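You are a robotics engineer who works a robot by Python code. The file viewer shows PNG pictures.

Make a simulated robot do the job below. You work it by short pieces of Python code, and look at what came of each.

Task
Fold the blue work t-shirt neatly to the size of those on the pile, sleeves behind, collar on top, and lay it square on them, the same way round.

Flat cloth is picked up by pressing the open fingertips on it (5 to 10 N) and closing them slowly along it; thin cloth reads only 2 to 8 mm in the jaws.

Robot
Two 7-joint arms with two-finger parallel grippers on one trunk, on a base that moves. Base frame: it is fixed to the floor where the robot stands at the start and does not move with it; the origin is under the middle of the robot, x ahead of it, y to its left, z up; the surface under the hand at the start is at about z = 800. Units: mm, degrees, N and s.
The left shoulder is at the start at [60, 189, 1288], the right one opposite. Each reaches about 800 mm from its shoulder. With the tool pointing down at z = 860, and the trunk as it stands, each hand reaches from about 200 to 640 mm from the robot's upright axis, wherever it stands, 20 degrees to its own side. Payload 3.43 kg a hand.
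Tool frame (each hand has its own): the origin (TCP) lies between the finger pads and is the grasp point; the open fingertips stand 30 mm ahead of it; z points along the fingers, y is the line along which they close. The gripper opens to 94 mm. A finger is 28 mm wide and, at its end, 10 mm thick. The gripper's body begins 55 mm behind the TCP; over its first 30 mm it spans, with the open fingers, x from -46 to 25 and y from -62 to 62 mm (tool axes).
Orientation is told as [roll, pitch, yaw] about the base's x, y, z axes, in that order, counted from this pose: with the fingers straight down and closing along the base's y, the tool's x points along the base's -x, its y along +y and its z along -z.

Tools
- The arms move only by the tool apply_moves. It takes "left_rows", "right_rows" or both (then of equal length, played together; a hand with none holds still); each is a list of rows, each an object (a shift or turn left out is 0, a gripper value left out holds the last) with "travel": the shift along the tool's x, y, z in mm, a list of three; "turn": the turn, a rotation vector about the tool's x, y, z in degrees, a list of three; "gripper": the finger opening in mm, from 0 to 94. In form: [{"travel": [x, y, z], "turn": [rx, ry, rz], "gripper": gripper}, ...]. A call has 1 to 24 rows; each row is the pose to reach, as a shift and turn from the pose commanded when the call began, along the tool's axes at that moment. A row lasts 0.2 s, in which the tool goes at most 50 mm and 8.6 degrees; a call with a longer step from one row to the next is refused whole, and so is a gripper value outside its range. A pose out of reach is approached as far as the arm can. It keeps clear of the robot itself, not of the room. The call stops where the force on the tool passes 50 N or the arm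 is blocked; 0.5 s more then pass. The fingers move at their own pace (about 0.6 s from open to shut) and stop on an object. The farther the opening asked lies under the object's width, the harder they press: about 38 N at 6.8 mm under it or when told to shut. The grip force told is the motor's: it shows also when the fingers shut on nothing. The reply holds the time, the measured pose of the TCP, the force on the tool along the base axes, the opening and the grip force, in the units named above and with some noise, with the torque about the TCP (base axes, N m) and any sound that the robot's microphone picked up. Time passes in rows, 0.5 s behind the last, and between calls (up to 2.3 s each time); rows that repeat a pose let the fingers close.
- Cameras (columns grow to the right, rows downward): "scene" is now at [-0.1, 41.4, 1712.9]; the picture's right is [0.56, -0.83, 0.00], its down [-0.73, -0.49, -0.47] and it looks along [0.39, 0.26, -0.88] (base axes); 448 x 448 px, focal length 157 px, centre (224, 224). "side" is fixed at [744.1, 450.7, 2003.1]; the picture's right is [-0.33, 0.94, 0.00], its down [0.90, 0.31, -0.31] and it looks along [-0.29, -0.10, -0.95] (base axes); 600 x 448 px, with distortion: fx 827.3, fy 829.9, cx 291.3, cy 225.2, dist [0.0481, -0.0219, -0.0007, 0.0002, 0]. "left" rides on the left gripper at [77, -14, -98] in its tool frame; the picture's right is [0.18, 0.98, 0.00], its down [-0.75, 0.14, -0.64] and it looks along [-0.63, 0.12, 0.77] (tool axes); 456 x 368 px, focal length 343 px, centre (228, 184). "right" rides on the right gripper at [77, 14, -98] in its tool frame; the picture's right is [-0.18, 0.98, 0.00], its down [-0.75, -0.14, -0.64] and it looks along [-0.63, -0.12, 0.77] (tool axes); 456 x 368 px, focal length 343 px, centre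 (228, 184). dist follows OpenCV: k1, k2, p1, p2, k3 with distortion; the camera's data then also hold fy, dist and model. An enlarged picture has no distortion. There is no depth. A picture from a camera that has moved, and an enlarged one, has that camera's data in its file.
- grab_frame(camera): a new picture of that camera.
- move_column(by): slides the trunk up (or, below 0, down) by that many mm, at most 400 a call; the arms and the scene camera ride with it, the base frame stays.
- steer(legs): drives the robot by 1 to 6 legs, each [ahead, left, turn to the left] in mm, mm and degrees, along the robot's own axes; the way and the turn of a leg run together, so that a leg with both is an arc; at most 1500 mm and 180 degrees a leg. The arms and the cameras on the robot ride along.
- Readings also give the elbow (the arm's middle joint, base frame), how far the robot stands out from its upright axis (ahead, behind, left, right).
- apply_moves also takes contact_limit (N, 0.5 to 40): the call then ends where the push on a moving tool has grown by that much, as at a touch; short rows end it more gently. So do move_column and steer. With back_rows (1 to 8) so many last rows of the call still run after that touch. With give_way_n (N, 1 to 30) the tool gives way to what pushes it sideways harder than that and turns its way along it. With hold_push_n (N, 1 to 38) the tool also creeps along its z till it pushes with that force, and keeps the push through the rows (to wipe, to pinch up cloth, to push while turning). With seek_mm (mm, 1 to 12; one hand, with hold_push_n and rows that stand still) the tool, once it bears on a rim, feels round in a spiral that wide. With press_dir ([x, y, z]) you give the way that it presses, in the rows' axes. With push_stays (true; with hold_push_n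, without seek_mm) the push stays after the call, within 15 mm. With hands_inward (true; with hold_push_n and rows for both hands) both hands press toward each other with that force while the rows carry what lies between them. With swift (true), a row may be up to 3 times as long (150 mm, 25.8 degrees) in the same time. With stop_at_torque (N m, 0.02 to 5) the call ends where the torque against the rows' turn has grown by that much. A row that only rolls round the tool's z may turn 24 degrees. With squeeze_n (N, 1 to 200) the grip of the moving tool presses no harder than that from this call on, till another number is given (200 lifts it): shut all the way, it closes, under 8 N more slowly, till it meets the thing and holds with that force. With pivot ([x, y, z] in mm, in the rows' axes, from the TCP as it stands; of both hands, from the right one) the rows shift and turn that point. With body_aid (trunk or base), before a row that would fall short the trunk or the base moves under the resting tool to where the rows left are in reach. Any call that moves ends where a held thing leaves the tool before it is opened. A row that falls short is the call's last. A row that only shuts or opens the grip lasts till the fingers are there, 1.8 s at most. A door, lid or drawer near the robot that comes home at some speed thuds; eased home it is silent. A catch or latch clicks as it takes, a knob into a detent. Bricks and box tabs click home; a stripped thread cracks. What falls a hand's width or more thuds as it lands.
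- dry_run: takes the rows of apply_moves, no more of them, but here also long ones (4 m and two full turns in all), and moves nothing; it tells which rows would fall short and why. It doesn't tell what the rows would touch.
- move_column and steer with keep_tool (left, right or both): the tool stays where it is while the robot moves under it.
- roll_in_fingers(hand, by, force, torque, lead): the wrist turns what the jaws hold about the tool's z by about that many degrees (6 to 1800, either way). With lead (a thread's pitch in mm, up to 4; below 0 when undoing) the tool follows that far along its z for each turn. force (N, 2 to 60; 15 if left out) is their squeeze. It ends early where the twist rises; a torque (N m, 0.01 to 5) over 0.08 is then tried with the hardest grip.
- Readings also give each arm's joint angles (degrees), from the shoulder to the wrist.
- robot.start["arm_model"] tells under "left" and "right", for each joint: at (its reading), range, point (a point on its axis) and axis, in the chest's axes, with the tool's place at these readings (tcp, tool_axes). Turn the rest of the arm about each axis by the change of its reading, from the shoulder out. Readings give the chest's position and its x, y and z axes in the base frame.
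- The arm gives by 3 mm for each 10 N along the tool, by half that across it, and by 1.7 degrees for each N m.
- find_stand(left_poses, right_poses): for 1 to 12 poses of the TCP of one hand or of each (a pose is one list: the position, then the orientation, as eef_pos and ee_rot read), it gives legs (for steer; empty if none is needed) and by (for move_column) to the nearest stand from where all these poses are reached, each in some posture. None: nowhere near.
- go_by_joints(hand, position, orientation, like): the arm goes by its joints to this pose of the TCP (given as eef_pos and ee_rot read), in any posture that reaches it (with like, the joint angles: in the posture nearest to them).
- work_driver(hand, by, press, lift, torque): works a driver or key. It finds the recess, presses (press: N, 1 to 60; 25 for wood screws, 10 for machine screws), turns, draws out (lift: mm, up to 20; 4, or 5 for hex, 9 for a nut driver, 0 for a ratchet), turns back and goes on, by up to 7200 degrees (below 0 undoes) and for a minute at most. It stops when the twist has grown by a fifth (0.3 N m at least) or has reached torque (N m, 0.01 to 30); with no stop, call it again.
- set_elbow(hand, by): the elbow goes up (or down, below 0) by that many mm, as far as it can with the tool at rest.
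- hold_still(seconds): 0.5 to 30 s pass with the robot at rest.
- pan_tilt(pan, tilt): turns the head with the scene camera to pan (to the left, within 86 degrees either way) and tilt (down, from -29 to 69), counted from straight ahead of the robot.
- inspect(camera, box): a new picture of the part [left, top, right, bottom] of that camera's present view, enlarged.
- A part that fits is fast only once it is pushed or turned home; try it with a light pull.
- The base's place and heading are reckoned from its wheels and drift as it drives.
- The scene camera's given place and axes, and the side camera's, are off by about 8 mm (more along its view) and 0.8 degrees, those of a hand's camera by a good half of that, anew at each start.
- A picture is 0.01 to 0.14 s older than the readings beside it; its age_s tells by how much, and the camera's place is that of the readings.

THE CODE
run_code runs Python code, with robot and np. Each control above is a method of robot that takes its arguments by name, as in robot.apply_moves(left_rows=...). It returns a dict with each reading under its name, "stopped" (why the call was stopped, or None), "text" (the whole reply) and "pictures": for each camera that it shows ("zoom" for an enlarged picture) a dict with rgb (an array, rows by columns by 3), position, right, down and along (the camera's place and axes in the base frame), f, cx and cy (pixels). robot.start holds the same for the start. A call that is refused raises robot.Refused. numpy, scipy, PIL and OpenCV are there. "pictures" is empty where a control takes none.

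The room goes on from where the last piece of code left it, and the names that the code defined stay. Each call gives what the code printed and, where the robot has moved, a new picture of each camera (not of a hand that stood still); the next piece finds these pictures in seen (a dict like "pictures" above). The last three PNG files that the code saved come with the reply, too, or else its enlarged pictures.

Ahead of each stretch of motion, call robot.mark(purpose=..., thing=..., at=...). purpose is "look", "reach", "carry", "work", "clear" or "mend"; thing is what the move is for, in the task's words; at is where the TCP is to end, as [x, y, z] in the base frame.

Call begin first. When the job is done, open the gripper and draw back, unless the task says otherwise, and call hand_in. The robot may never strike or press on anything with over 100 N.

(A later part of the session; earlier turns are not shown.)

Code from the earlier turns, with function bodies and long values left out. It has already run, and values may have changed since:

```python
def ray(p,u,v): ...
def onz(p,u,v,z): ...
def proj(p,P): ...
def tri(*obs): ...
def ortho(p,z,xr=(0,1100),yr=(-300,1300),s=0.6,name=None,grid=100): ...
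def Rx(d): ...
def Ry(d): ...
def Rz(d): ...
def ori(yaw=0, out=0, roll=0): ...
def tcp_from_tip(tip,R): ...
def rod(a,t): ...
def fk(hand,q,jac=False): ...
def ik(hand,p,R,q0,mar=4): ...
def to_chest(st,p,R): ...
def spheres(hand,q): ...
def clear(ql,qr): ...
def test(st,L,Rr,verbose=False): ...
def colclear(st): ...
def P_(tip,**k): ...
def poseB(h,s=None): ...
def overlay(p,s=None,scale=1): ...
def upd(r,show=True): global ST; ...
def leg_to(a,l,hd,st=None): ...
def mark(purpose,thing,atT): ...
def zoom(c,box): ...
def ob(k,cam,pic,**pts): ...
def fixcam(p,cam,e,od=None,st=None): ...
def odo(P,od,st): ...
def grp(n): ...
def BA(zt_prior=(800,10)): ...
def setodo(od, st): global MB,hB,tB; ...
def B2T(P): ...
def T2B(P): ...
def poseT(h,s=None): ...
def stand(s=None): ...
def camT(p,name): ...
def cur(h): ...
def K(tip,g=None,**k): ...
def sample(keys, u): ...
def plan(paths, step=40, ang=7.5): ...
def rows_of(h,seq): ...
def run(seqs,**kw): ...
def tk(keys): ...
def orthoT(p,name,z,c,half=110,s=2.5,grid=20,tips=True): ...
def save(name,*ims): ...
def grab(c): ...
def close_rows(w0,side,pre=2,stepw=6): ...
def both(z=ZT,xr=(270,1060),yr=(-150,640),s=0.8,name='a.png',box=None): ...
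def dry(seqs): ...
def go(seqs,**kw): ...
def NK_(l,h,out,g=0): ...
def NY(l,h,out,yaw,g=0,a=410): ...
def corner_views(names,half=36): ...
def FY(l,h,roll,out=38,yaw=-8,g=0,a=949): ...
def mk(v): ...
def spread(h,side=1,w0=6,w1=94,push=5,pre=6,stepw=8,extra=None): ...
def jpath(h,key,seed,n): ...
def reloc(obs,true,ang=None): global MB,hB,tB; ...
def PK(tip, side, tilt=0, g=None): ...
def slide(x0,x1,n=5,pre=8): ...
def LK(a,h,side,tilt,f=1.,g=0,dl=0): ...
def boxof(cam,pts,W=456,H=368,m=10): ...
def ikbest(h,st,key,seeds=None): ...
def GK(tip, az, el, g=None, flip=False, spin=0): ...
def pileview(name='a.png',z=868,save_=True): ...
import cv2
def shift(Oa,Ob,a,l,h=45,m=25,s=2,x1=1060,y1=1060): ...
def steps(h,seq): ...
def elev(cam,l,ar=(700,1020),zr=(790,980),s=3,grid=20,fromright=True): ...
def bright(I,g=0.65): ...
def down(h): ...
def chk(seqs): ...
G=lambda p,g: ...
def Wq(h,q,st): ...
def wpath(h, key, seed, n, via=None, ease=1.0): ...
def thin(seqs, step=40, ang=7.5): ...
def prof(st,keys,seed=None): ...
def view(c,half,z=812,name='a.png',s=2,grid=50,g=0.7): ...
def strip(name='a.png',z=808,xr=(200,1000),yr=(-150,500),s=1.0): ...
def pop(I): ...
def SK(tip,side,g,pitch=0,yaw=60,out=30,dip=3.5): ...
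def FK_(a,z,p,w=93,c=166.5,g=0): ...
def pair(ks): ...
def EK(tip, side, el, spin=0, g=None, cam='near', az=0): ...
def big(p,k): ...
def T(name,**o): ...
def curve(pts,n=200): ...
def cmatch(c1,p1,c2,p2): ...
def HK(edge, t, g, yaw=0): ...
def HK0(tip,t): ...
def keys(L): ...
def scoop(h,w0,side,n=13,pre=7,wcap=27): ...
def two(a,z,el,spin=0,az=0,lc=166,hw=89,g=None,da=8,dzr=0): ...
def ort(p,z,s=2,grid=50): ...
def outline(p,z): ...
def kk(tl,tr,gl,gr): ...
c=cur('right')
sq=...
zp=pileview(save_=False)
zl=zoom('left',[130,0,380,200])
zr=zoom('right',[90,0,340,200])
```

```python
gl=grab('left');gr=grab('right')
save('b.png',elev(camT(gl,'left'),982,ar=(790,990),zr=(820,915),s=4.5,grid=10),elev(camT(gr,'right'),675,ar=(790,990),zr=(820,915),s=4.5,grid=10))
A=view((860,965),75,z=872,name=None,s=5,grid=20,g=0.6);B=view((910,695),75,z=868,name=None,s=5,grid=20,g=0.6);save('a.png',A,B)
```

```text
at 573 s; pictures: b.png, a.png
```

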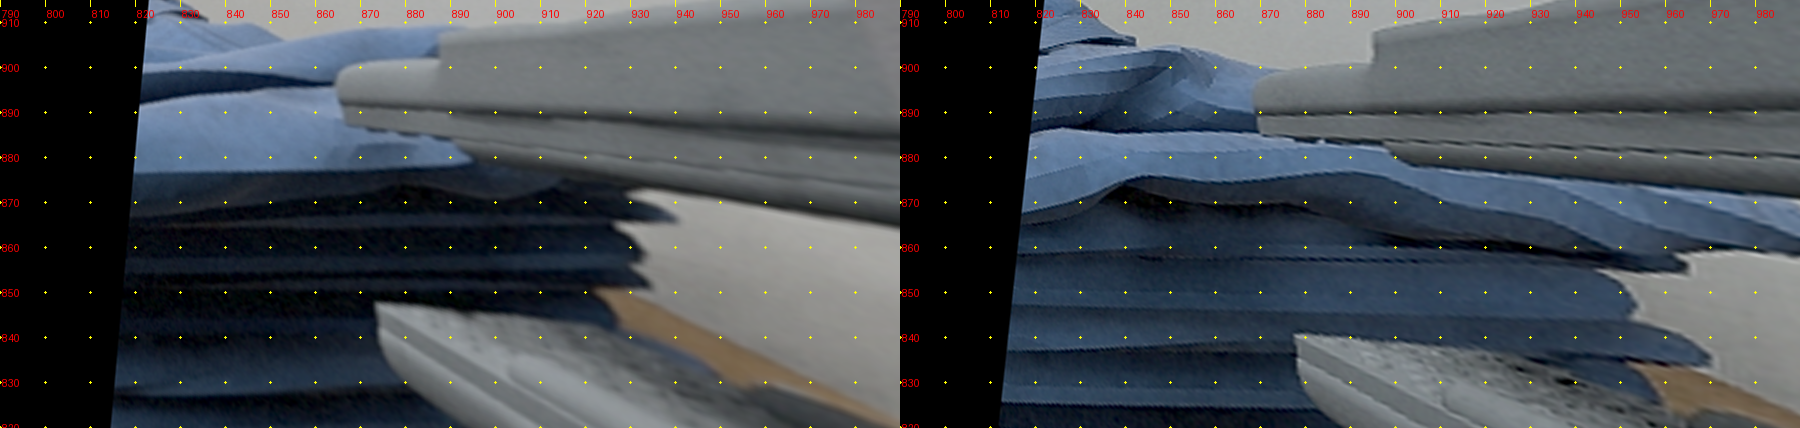

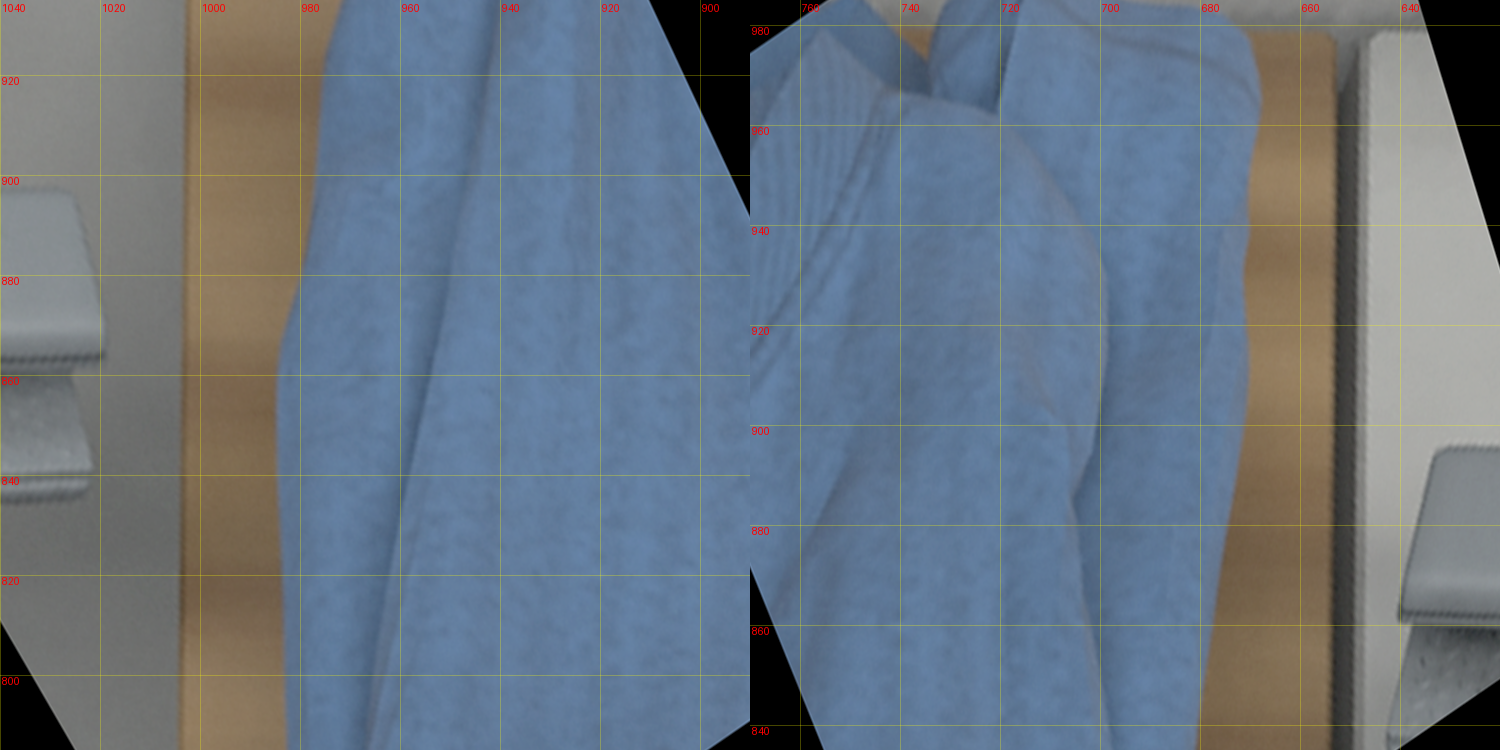

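```python
L=[kk((843,1005,881),(890,642,875),12,12),kk((836,992,878),(922,655,871.5),0,0)]
sq=plan(keys(L),step=16);mark('work','folded blue t-shirt',tcp_from_tip(*kk((838,965,878),(926,681,871.5),0,0)['right'][:2]));r=go(sq)
if not r['stopped']:
    L=[kk((836+2*s,992-27*s,878),(922+3*s,655+26*s,871.5),0,0) for s in np.linspace(0,1,6)[1:]]
    r=run(keys(L),contact_limit=3)
B=view((815,825),225,z=872,name='b.png',s=2.1,grid=50,g=0.6)
zp=pileview(save_=False);M=outline(zp,872)
zl=zoom('left',[130,0,380,200]);zr=zoom('right',[90,0,340,200])
save('c.png',cv2.resize(np.rot90(bright(zl['rgb'],0.55),-1),None,fx=1.5,fy=1.5,interpolation=cv2.INTER_CUBIC),cv2.resize(np.rot90(bright(zr['rgb'],0.55),1),None,fx=1.5,fy=1.5,interpolation=cv2.INTER_CUBIC))
```

```text
6 rows; every row is in reach
stopped: None t 575.8 stand [ 315.3  845.9   -0.3 -110.6]
  left tip [836.6 993.3 877.5] z [ 0.24 -0.94 -0.26] y [-0.03  0.26 -0.97] w 0.0 F [0.8, -0.7, -0.5] q [  24.   78.   10.   73. -104.  -79.  107.]
  right tip [922.7 654.9 870.8] z [ 0.23  0.94 -0.25] y [0.02 0.26 0.97] w 0.0 F [-0.2, 0.6, 0.7] q [  24.  106.   -8.   31. -108.  -89.  137.]
stopped: None t 577.4 stand [ 315.3  845.9   -0.3 -110.6]
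  left tip [837.  965.4 878.1] z [ 0.24 -0.94 -0.26] y [-0.03  0.26 -0.97] w 0.0 F [0.6, -0.3, -0.3] q [  21.   76.   11.   76. -100.  -78.  105.]
  right tip [924.6 681.5 871.6] z [ 0.23  0.94 -0.26] y [0.03 0.26 0.96] w 0.0 F [-0.2, 0.1, 0.7] q [  22.  100.   -4.   39. -106.  -85.  133.]
rect ((216.5750274658203, 222.405517578125), (300.72698974609375, 363.1515197753906), 1.5801723003387451) area 99865
670 693 969 276 831.0
700 687 978 291 832.5
750 686 978 292 832.0
800 684 975 291 829.5
850 681 969 288 825.0
900 681 973 292 827.0
930 688 971 283 829.5
950 677 968 291 822.5
at 577 s; pictures: scene, right, left, side, b.png, c.png
```

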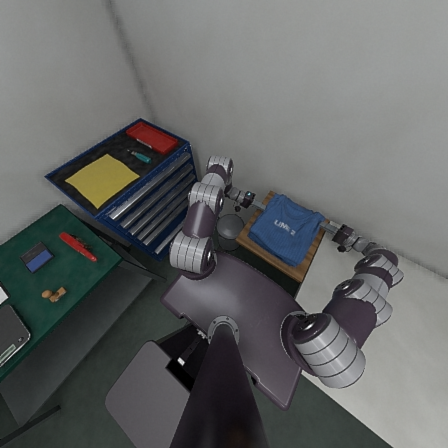

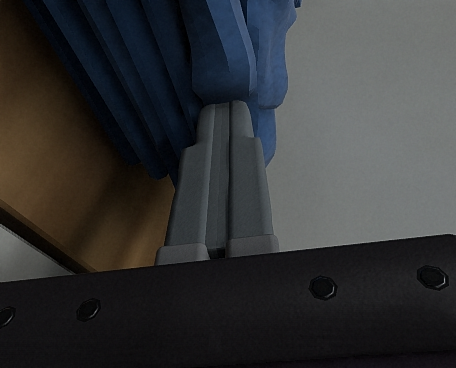

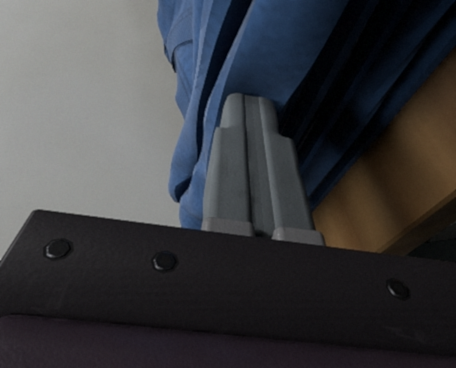

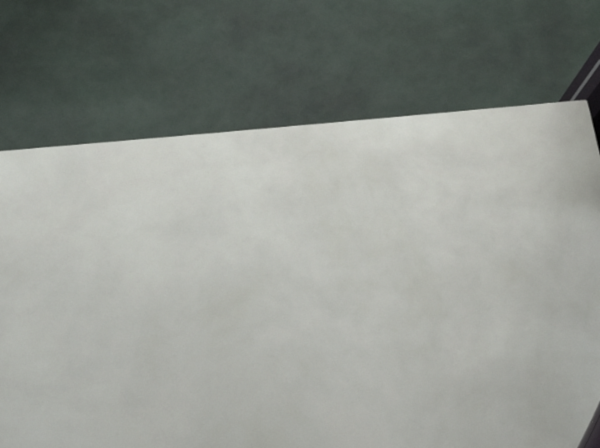

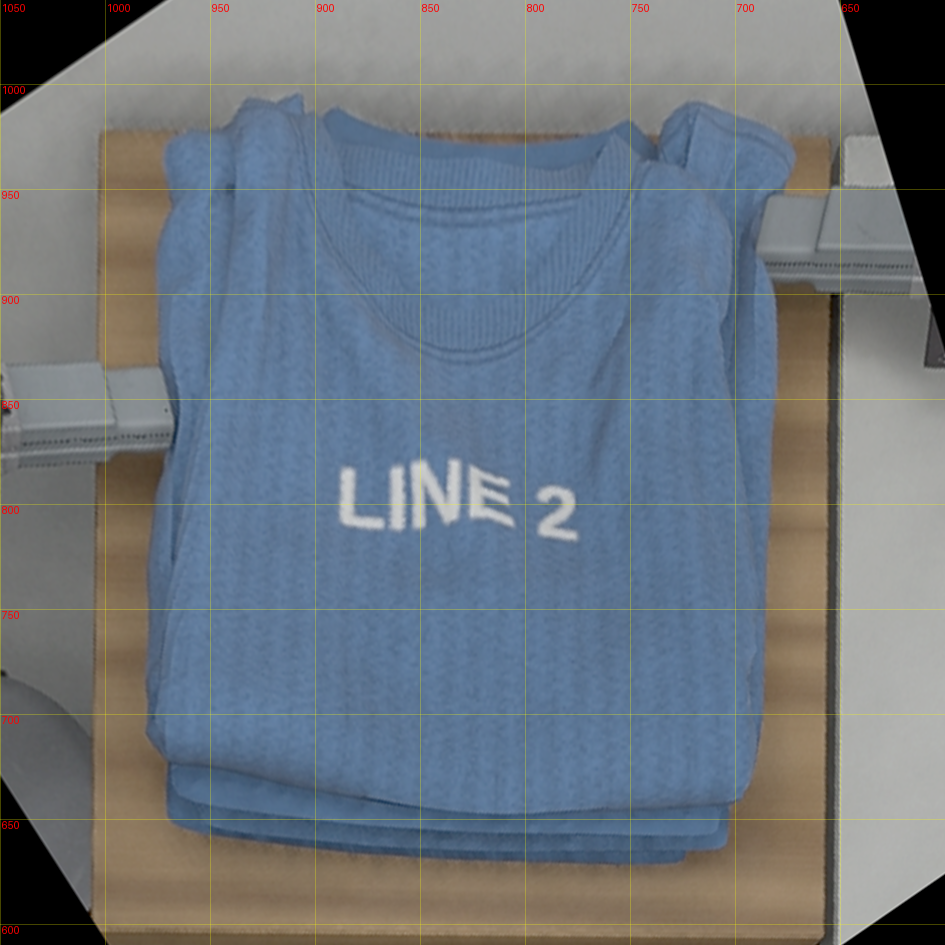

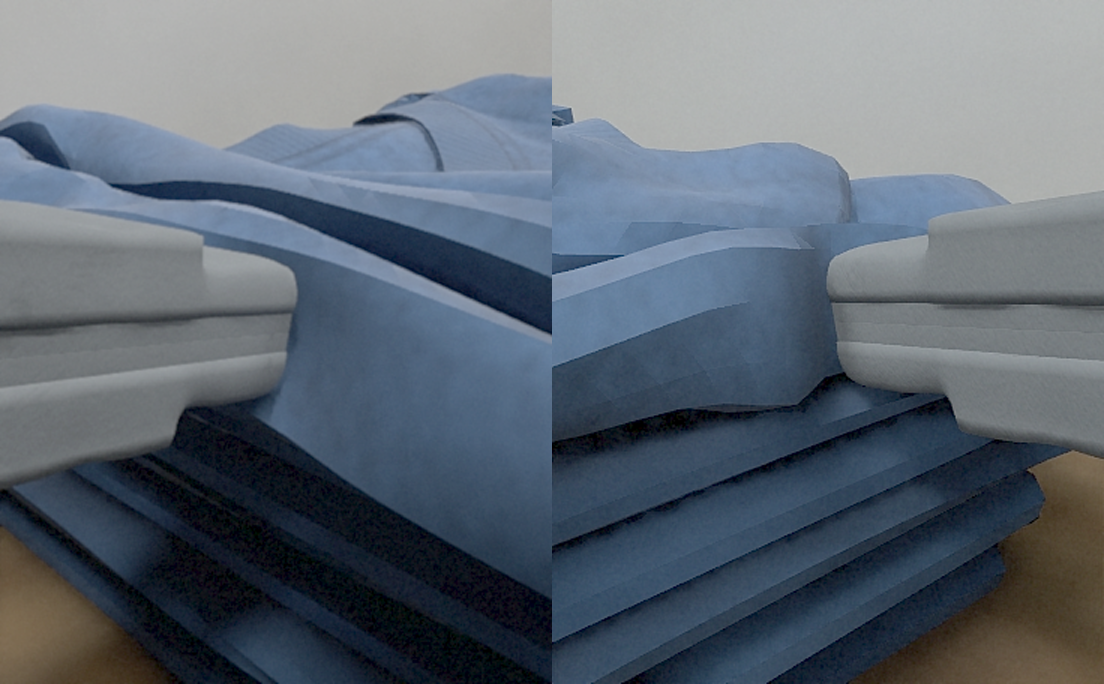

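```python
L=[kk((838,965-10*s,878+0.5*s),(925,681+9*s,871.5+1.5*s),0,0) for s in(0.33,0.66,1)]
r=run(keys(L),contact_limit=3)
L=[kk((838-0.2*d,955+d,878.5+0.06*d),(925-0.25*d,690-d,873+0.06*d),0,0) for d in(6,14,26,42,62)]
mark('clear','folded blue t-shirt',tcp_from_tip(*L[-1]['right'][:2]));r=run(keys(L))
B=view((815,825),225,z=872,name='b.png',s=2.1,grid=50,g=0.6)
zp=pileview(save_=False);M=outline(zp,872)
zl=zoom('left',[130,0,380,200]);zr=zoom('right',[90,0,340,200])
save('c.png',cv2.resize(np.rot90(bright(zl['rgb'],0.55),-1),None,fx=1.5,fy=1.5,interpolation=cv2.INTER_CUBIC),cv2.resize(np.rot90(bright(zr['rgb'],0.55),1),None,fx=1.5,fy=1.5,interpolation=cv2.INTER_CUBIC))
```

```text
stopped: None t 578.5 stand [ 315.3  845.9   -0.3 -110.6]
  left tip [838.4 955.1 878.1] z [ 0.23 -0.94 -0.26] y [-0.03  0.26 -0.97] w 0.0 F [0.3, -0.6, -0.1] q [  19.   76.   11.   76. -100.  -77.  106.]
  right tip [925.6 689.2 873.4] z [ 0.23  0.94 -0.26] y [0.03 0.26 0.96] w 0.0 F [-0.1, 0.3, 0.7] q [  21.   98.   -3.   41. -106.  -84.  132.]
stopped: None t 579.9 stand [ 315.3  845.9   -0.3 -110.6]
  left tip [ 825.3 1017.6  883.2] z [ 0.23 -0.94 -0.26] y [-0.03  0.26 -0.96] w 0.0 F [0.7, -0.6, -0.5] q [  28.   77.   10.   74. -108.  -80.  107.]
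  right tip [909.1 627.8 875.6] z [ 0.23  0.94 -0.25] y [0.03 0.25 0.97] w 0.0 F [0.0, 0.7, 0.8] q [  28.  104.   -7.   33. -110.  -91.  136.]
rect ((218.26824951171875, 222.2692108154297), (298.80657958984375, 362.86163330078125), 1.432096242904663) area 99662
670 693 969 276 831.0
700 687 979 292 833.0
750 686 976 290 831.0
800 684 974 290 829.0
850 681 966 285 823.5
900 682 975 293 828.5
930 688 972 284 830.0
950 680 969 289 824.5
at 580 s; pictures: scene, right, left, side, b.png, c.png
```

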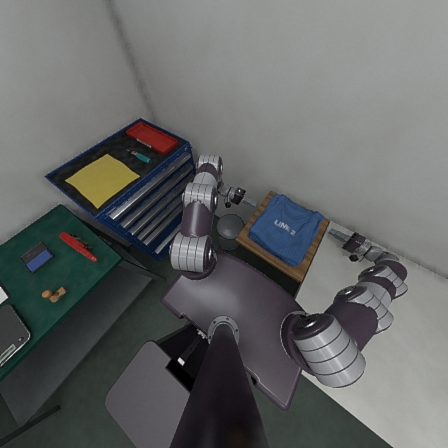

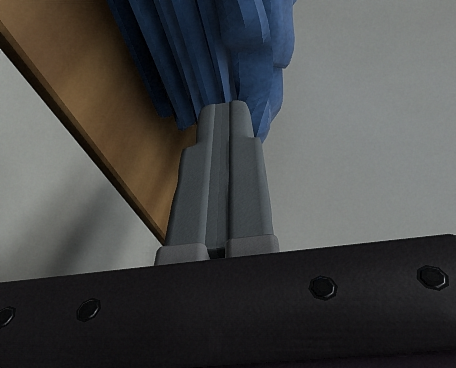

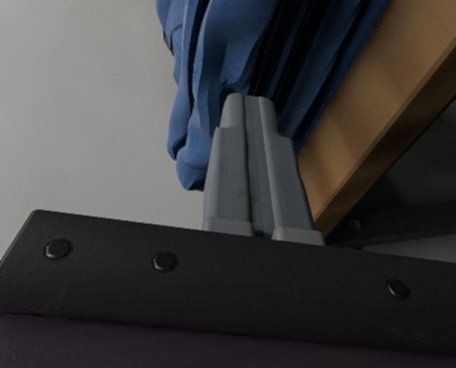

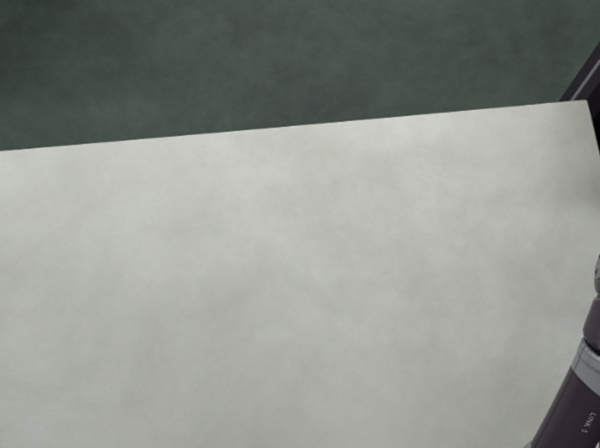

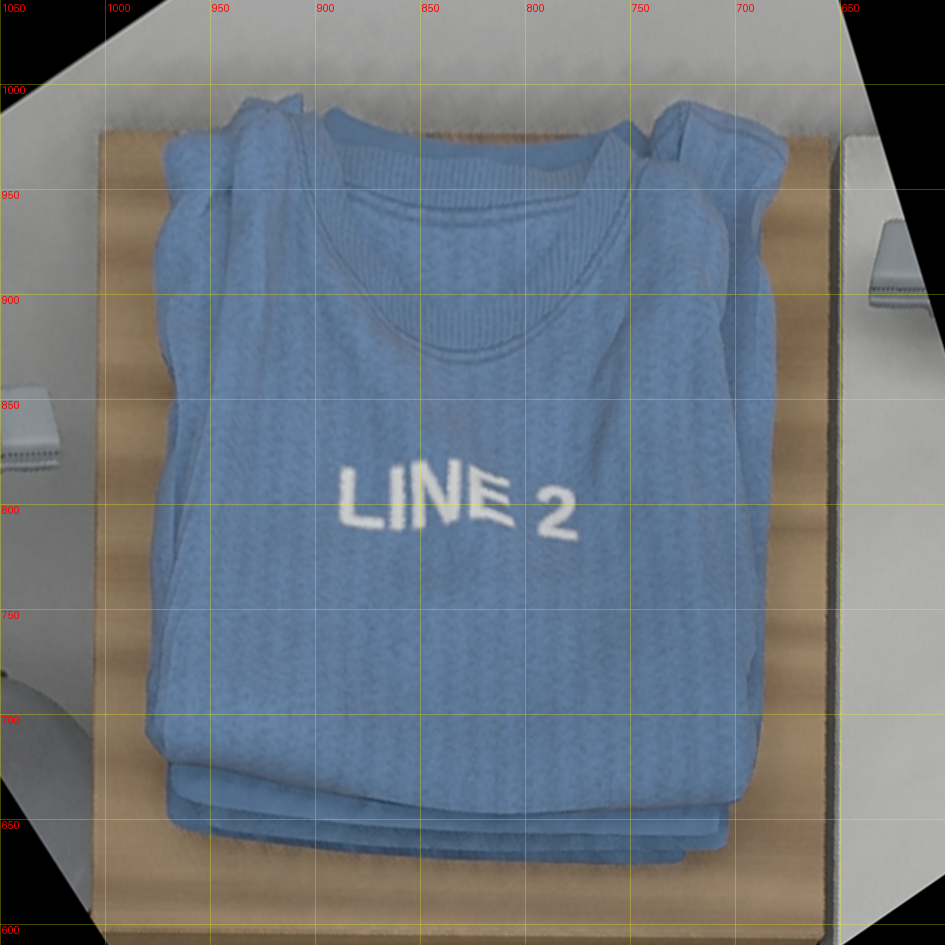

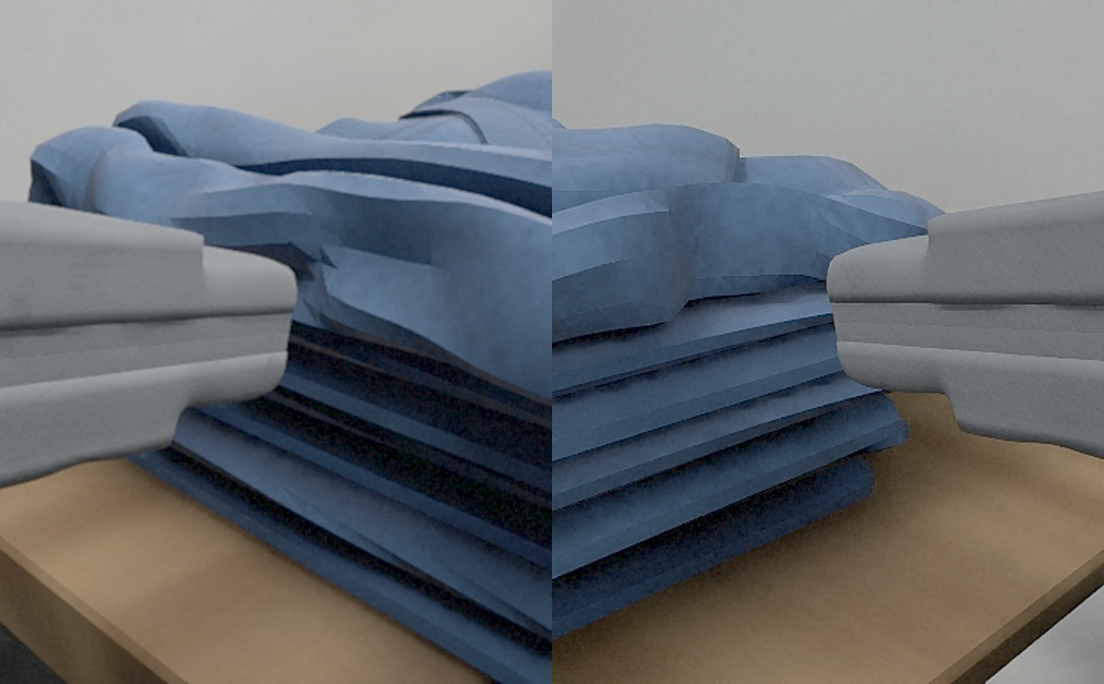

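```python
def kk2(tl,tr,el,sp,g):return {'left':EK(tl,1,el,sp,g,'far',14),'right':EK(tr,-1,el,sp,g,'far',14)}
L=[kk2((795,1030,915),(860,622,912),17,170,40),kk2((700,1040,1010),(700,630,1010),24,140,80)]
sq=plan(keys(L),step=38);print(min(chk(sq)));mark('clear','folded blue t-shirt',tcp_from_tip(*L[-1]['right'][:2]));r=go(sq)
zp=pileview(save_=False);M=outline(zp,872);save('a.png',cv2.resize(bright(zp['rgb'],0.65),None,fx=2,fy=2,interpolation=cv2.INTER_CUBIC))
B=view((815,825),225,z=872,name='b.png',s=2.1,grid=50,g=0.6)
```

```text
248
7 rows; every row is in reach
stopped: None t 582.5 stand [ 315.3  845.9   -0.3 -110.7]
  left tip [ 698.6 1038.3 1009.7] z [ 0.22 -0.89 -0.41] y [ 0.55  0.46 -0.7 ] w 79.9 F [0.8, -0.9, -0.5] q [  39.   36.   21.  110. -119.  -72.   62.]
  right tip [ 698.8  630.3 1010.6] z [ 0.22  0.89 -0.41] y [-0.54  0.46  0.7 ] w 79.9 F [-0.3, 0.6, 0.6] q [  41.   37.   22.  105. -122.  -74.   65.]
rect ((218.43942260742188, 222.301025390625), (298.7386474609375, 363.0321960449219), 1.5074357986450195) area 99653
670 693 969 276 831.0
700 687 979 292 833.0
750 686 976 290 831.0
800 684 974 290 829.0
850 681 966 285 823.5
900 683 975 292 829.0
930 688 972 284 830.0
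950 680 969 289 824.5
at 582 s; pictures: scene, right, left, side, a.png, b.png
```

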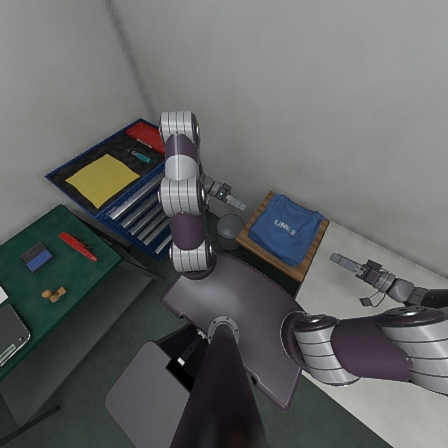

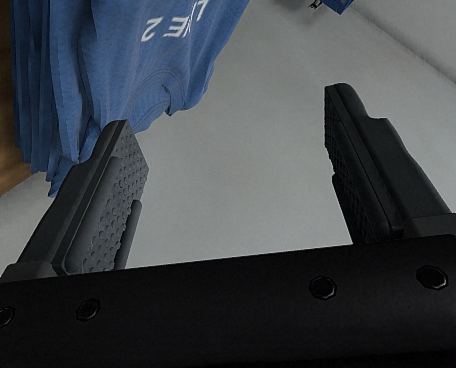

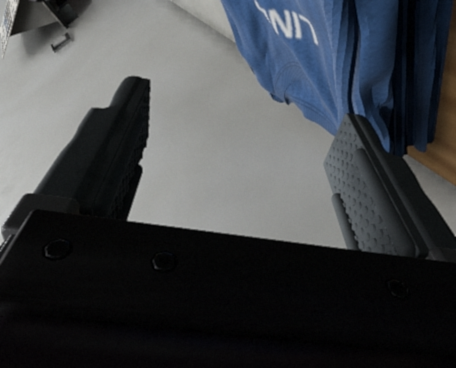

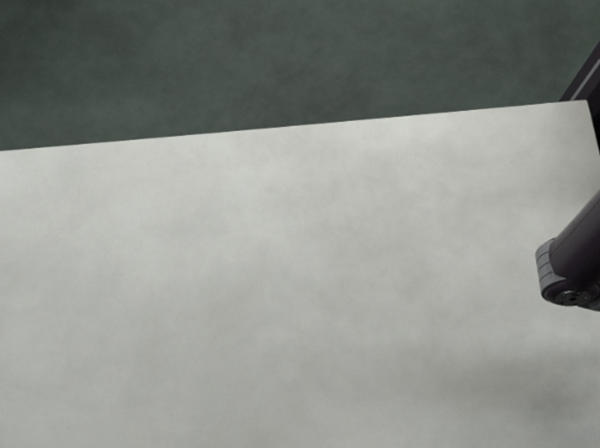

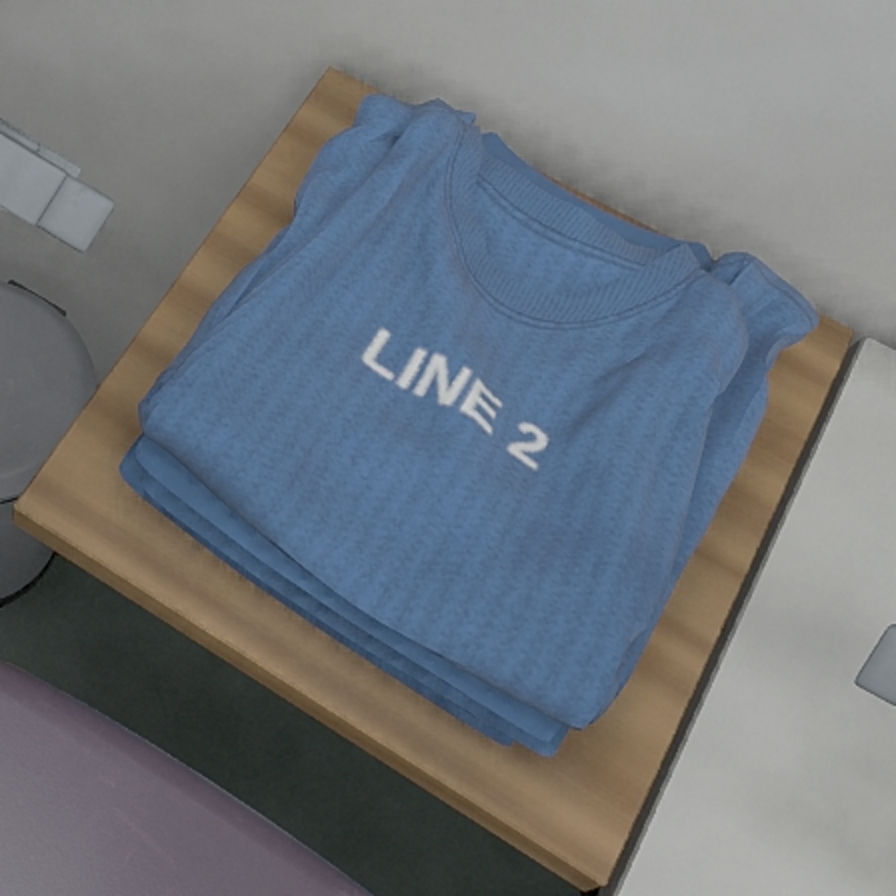

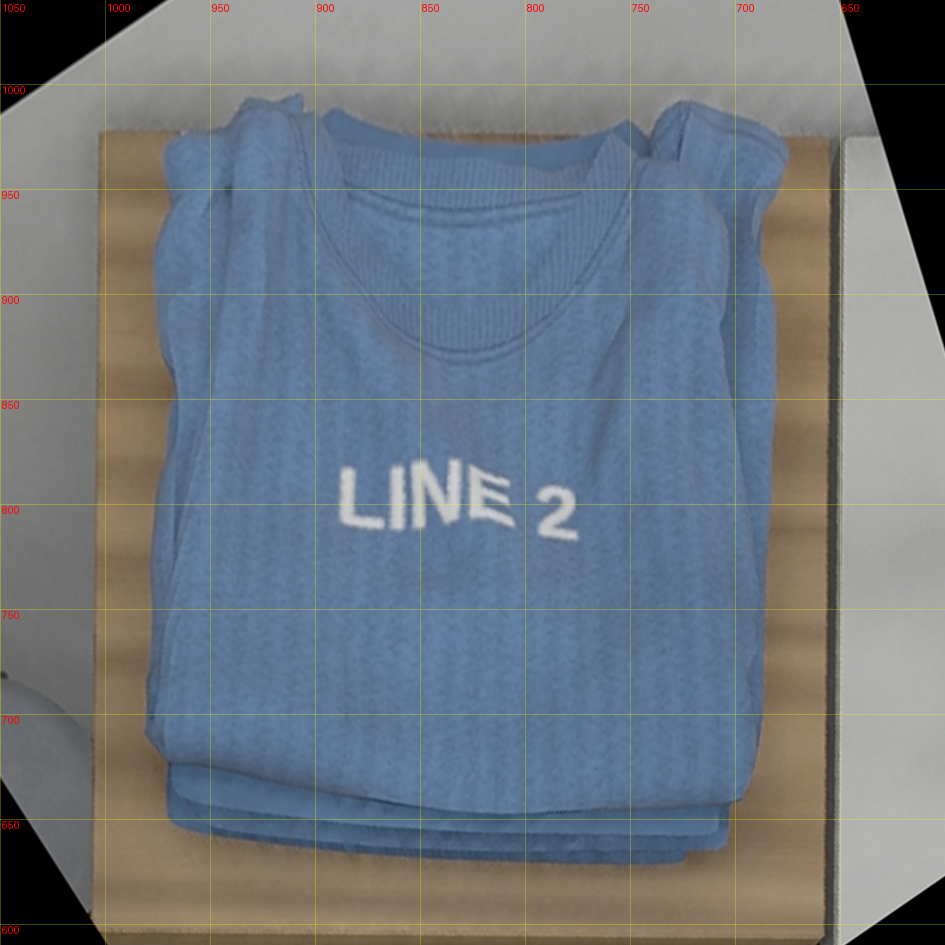

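```python
zl=zoom('left',[215,0,456,194]);zr=zoom('right',[0,0,260,210])
save('c.png',cv2.resize(np.rot90(bright(zl['rgb'],0.6),-1),None,fx=1.8,fy=1.8,interpolation=cv2.INTER_CUBIC),cv2.resize(np.rot90(bright(zr['rgb'],0.6),1),None,fx=1.8,fy=1.8,interpolation=cv2.INTER_CUBIC))
# height of the print by matching the head camera's and the right hand camera's views
cs=camT(zp,'scene');cr=camT(zr,'right')
def pat(c,z,lr):
    A,Lq=np.meshgrid(np.arange(765,830,1.),np.arange(*lr,1.),indexing='ij');uv=proj(c,np.stack([A,Lq,np.full_like(A,z)],-1)).astype(np.float32)
    I=cv2.remap(c['rgb'][...,0],uv[...,0]-0.5,uv[...,1]-0.5,cv2.INTER_LINEAR).astype(float);I-=I.mean();return I/np.linalg.norm(I)
for lr in((770,800),(803,830)):
    zs_=np.arange(860,915,1.);sc_=[(pat(cs,z,lr)*pat(cr,z,lr)).sum() for z in zs_];print(lr,zs_[int(np.argmax(sc_))],round(max(sc_),2))
```

```text
(770, 800) 874.0 0.74
(803, 830) 887.0 0.8
at 582 s; pictures: c.png
```

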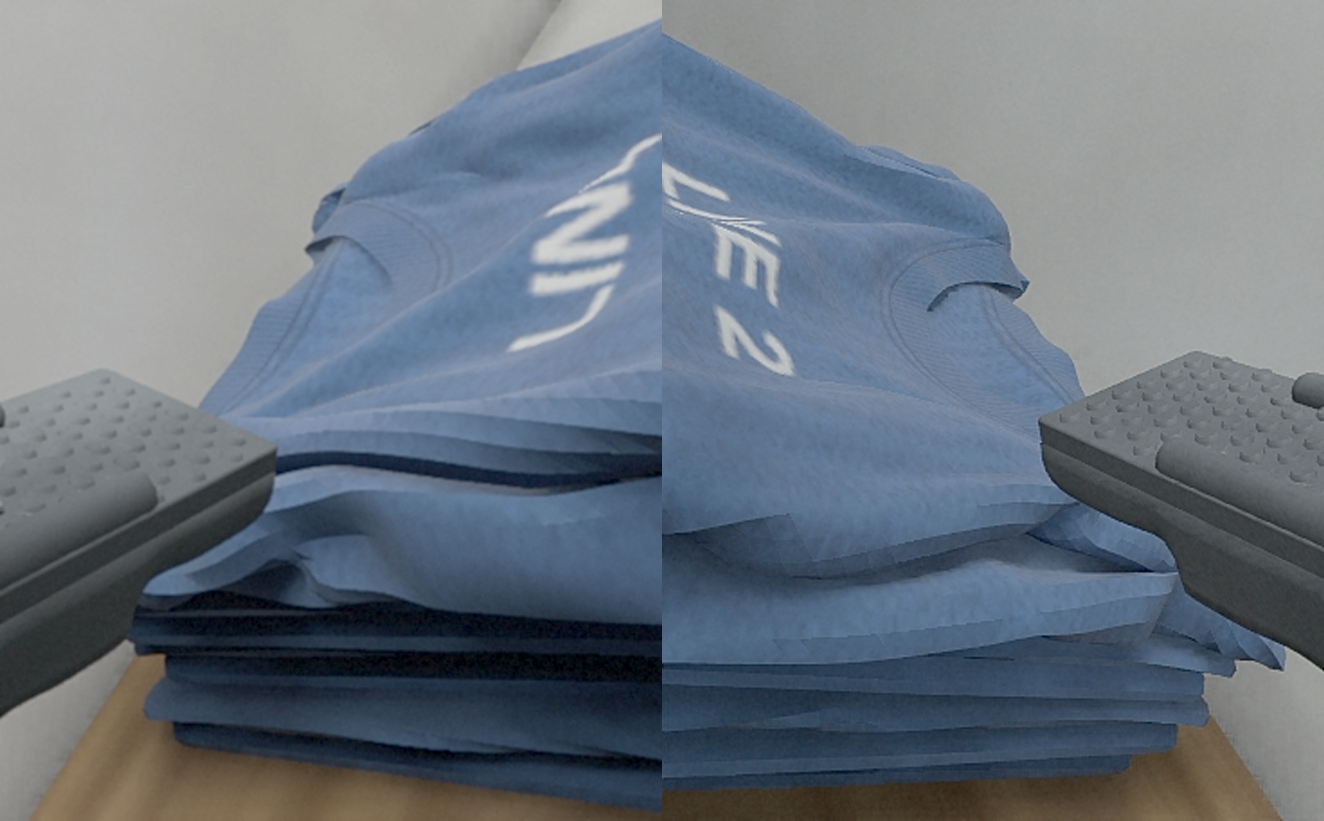

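Request:
hand_in()

```text
Handed in.
```

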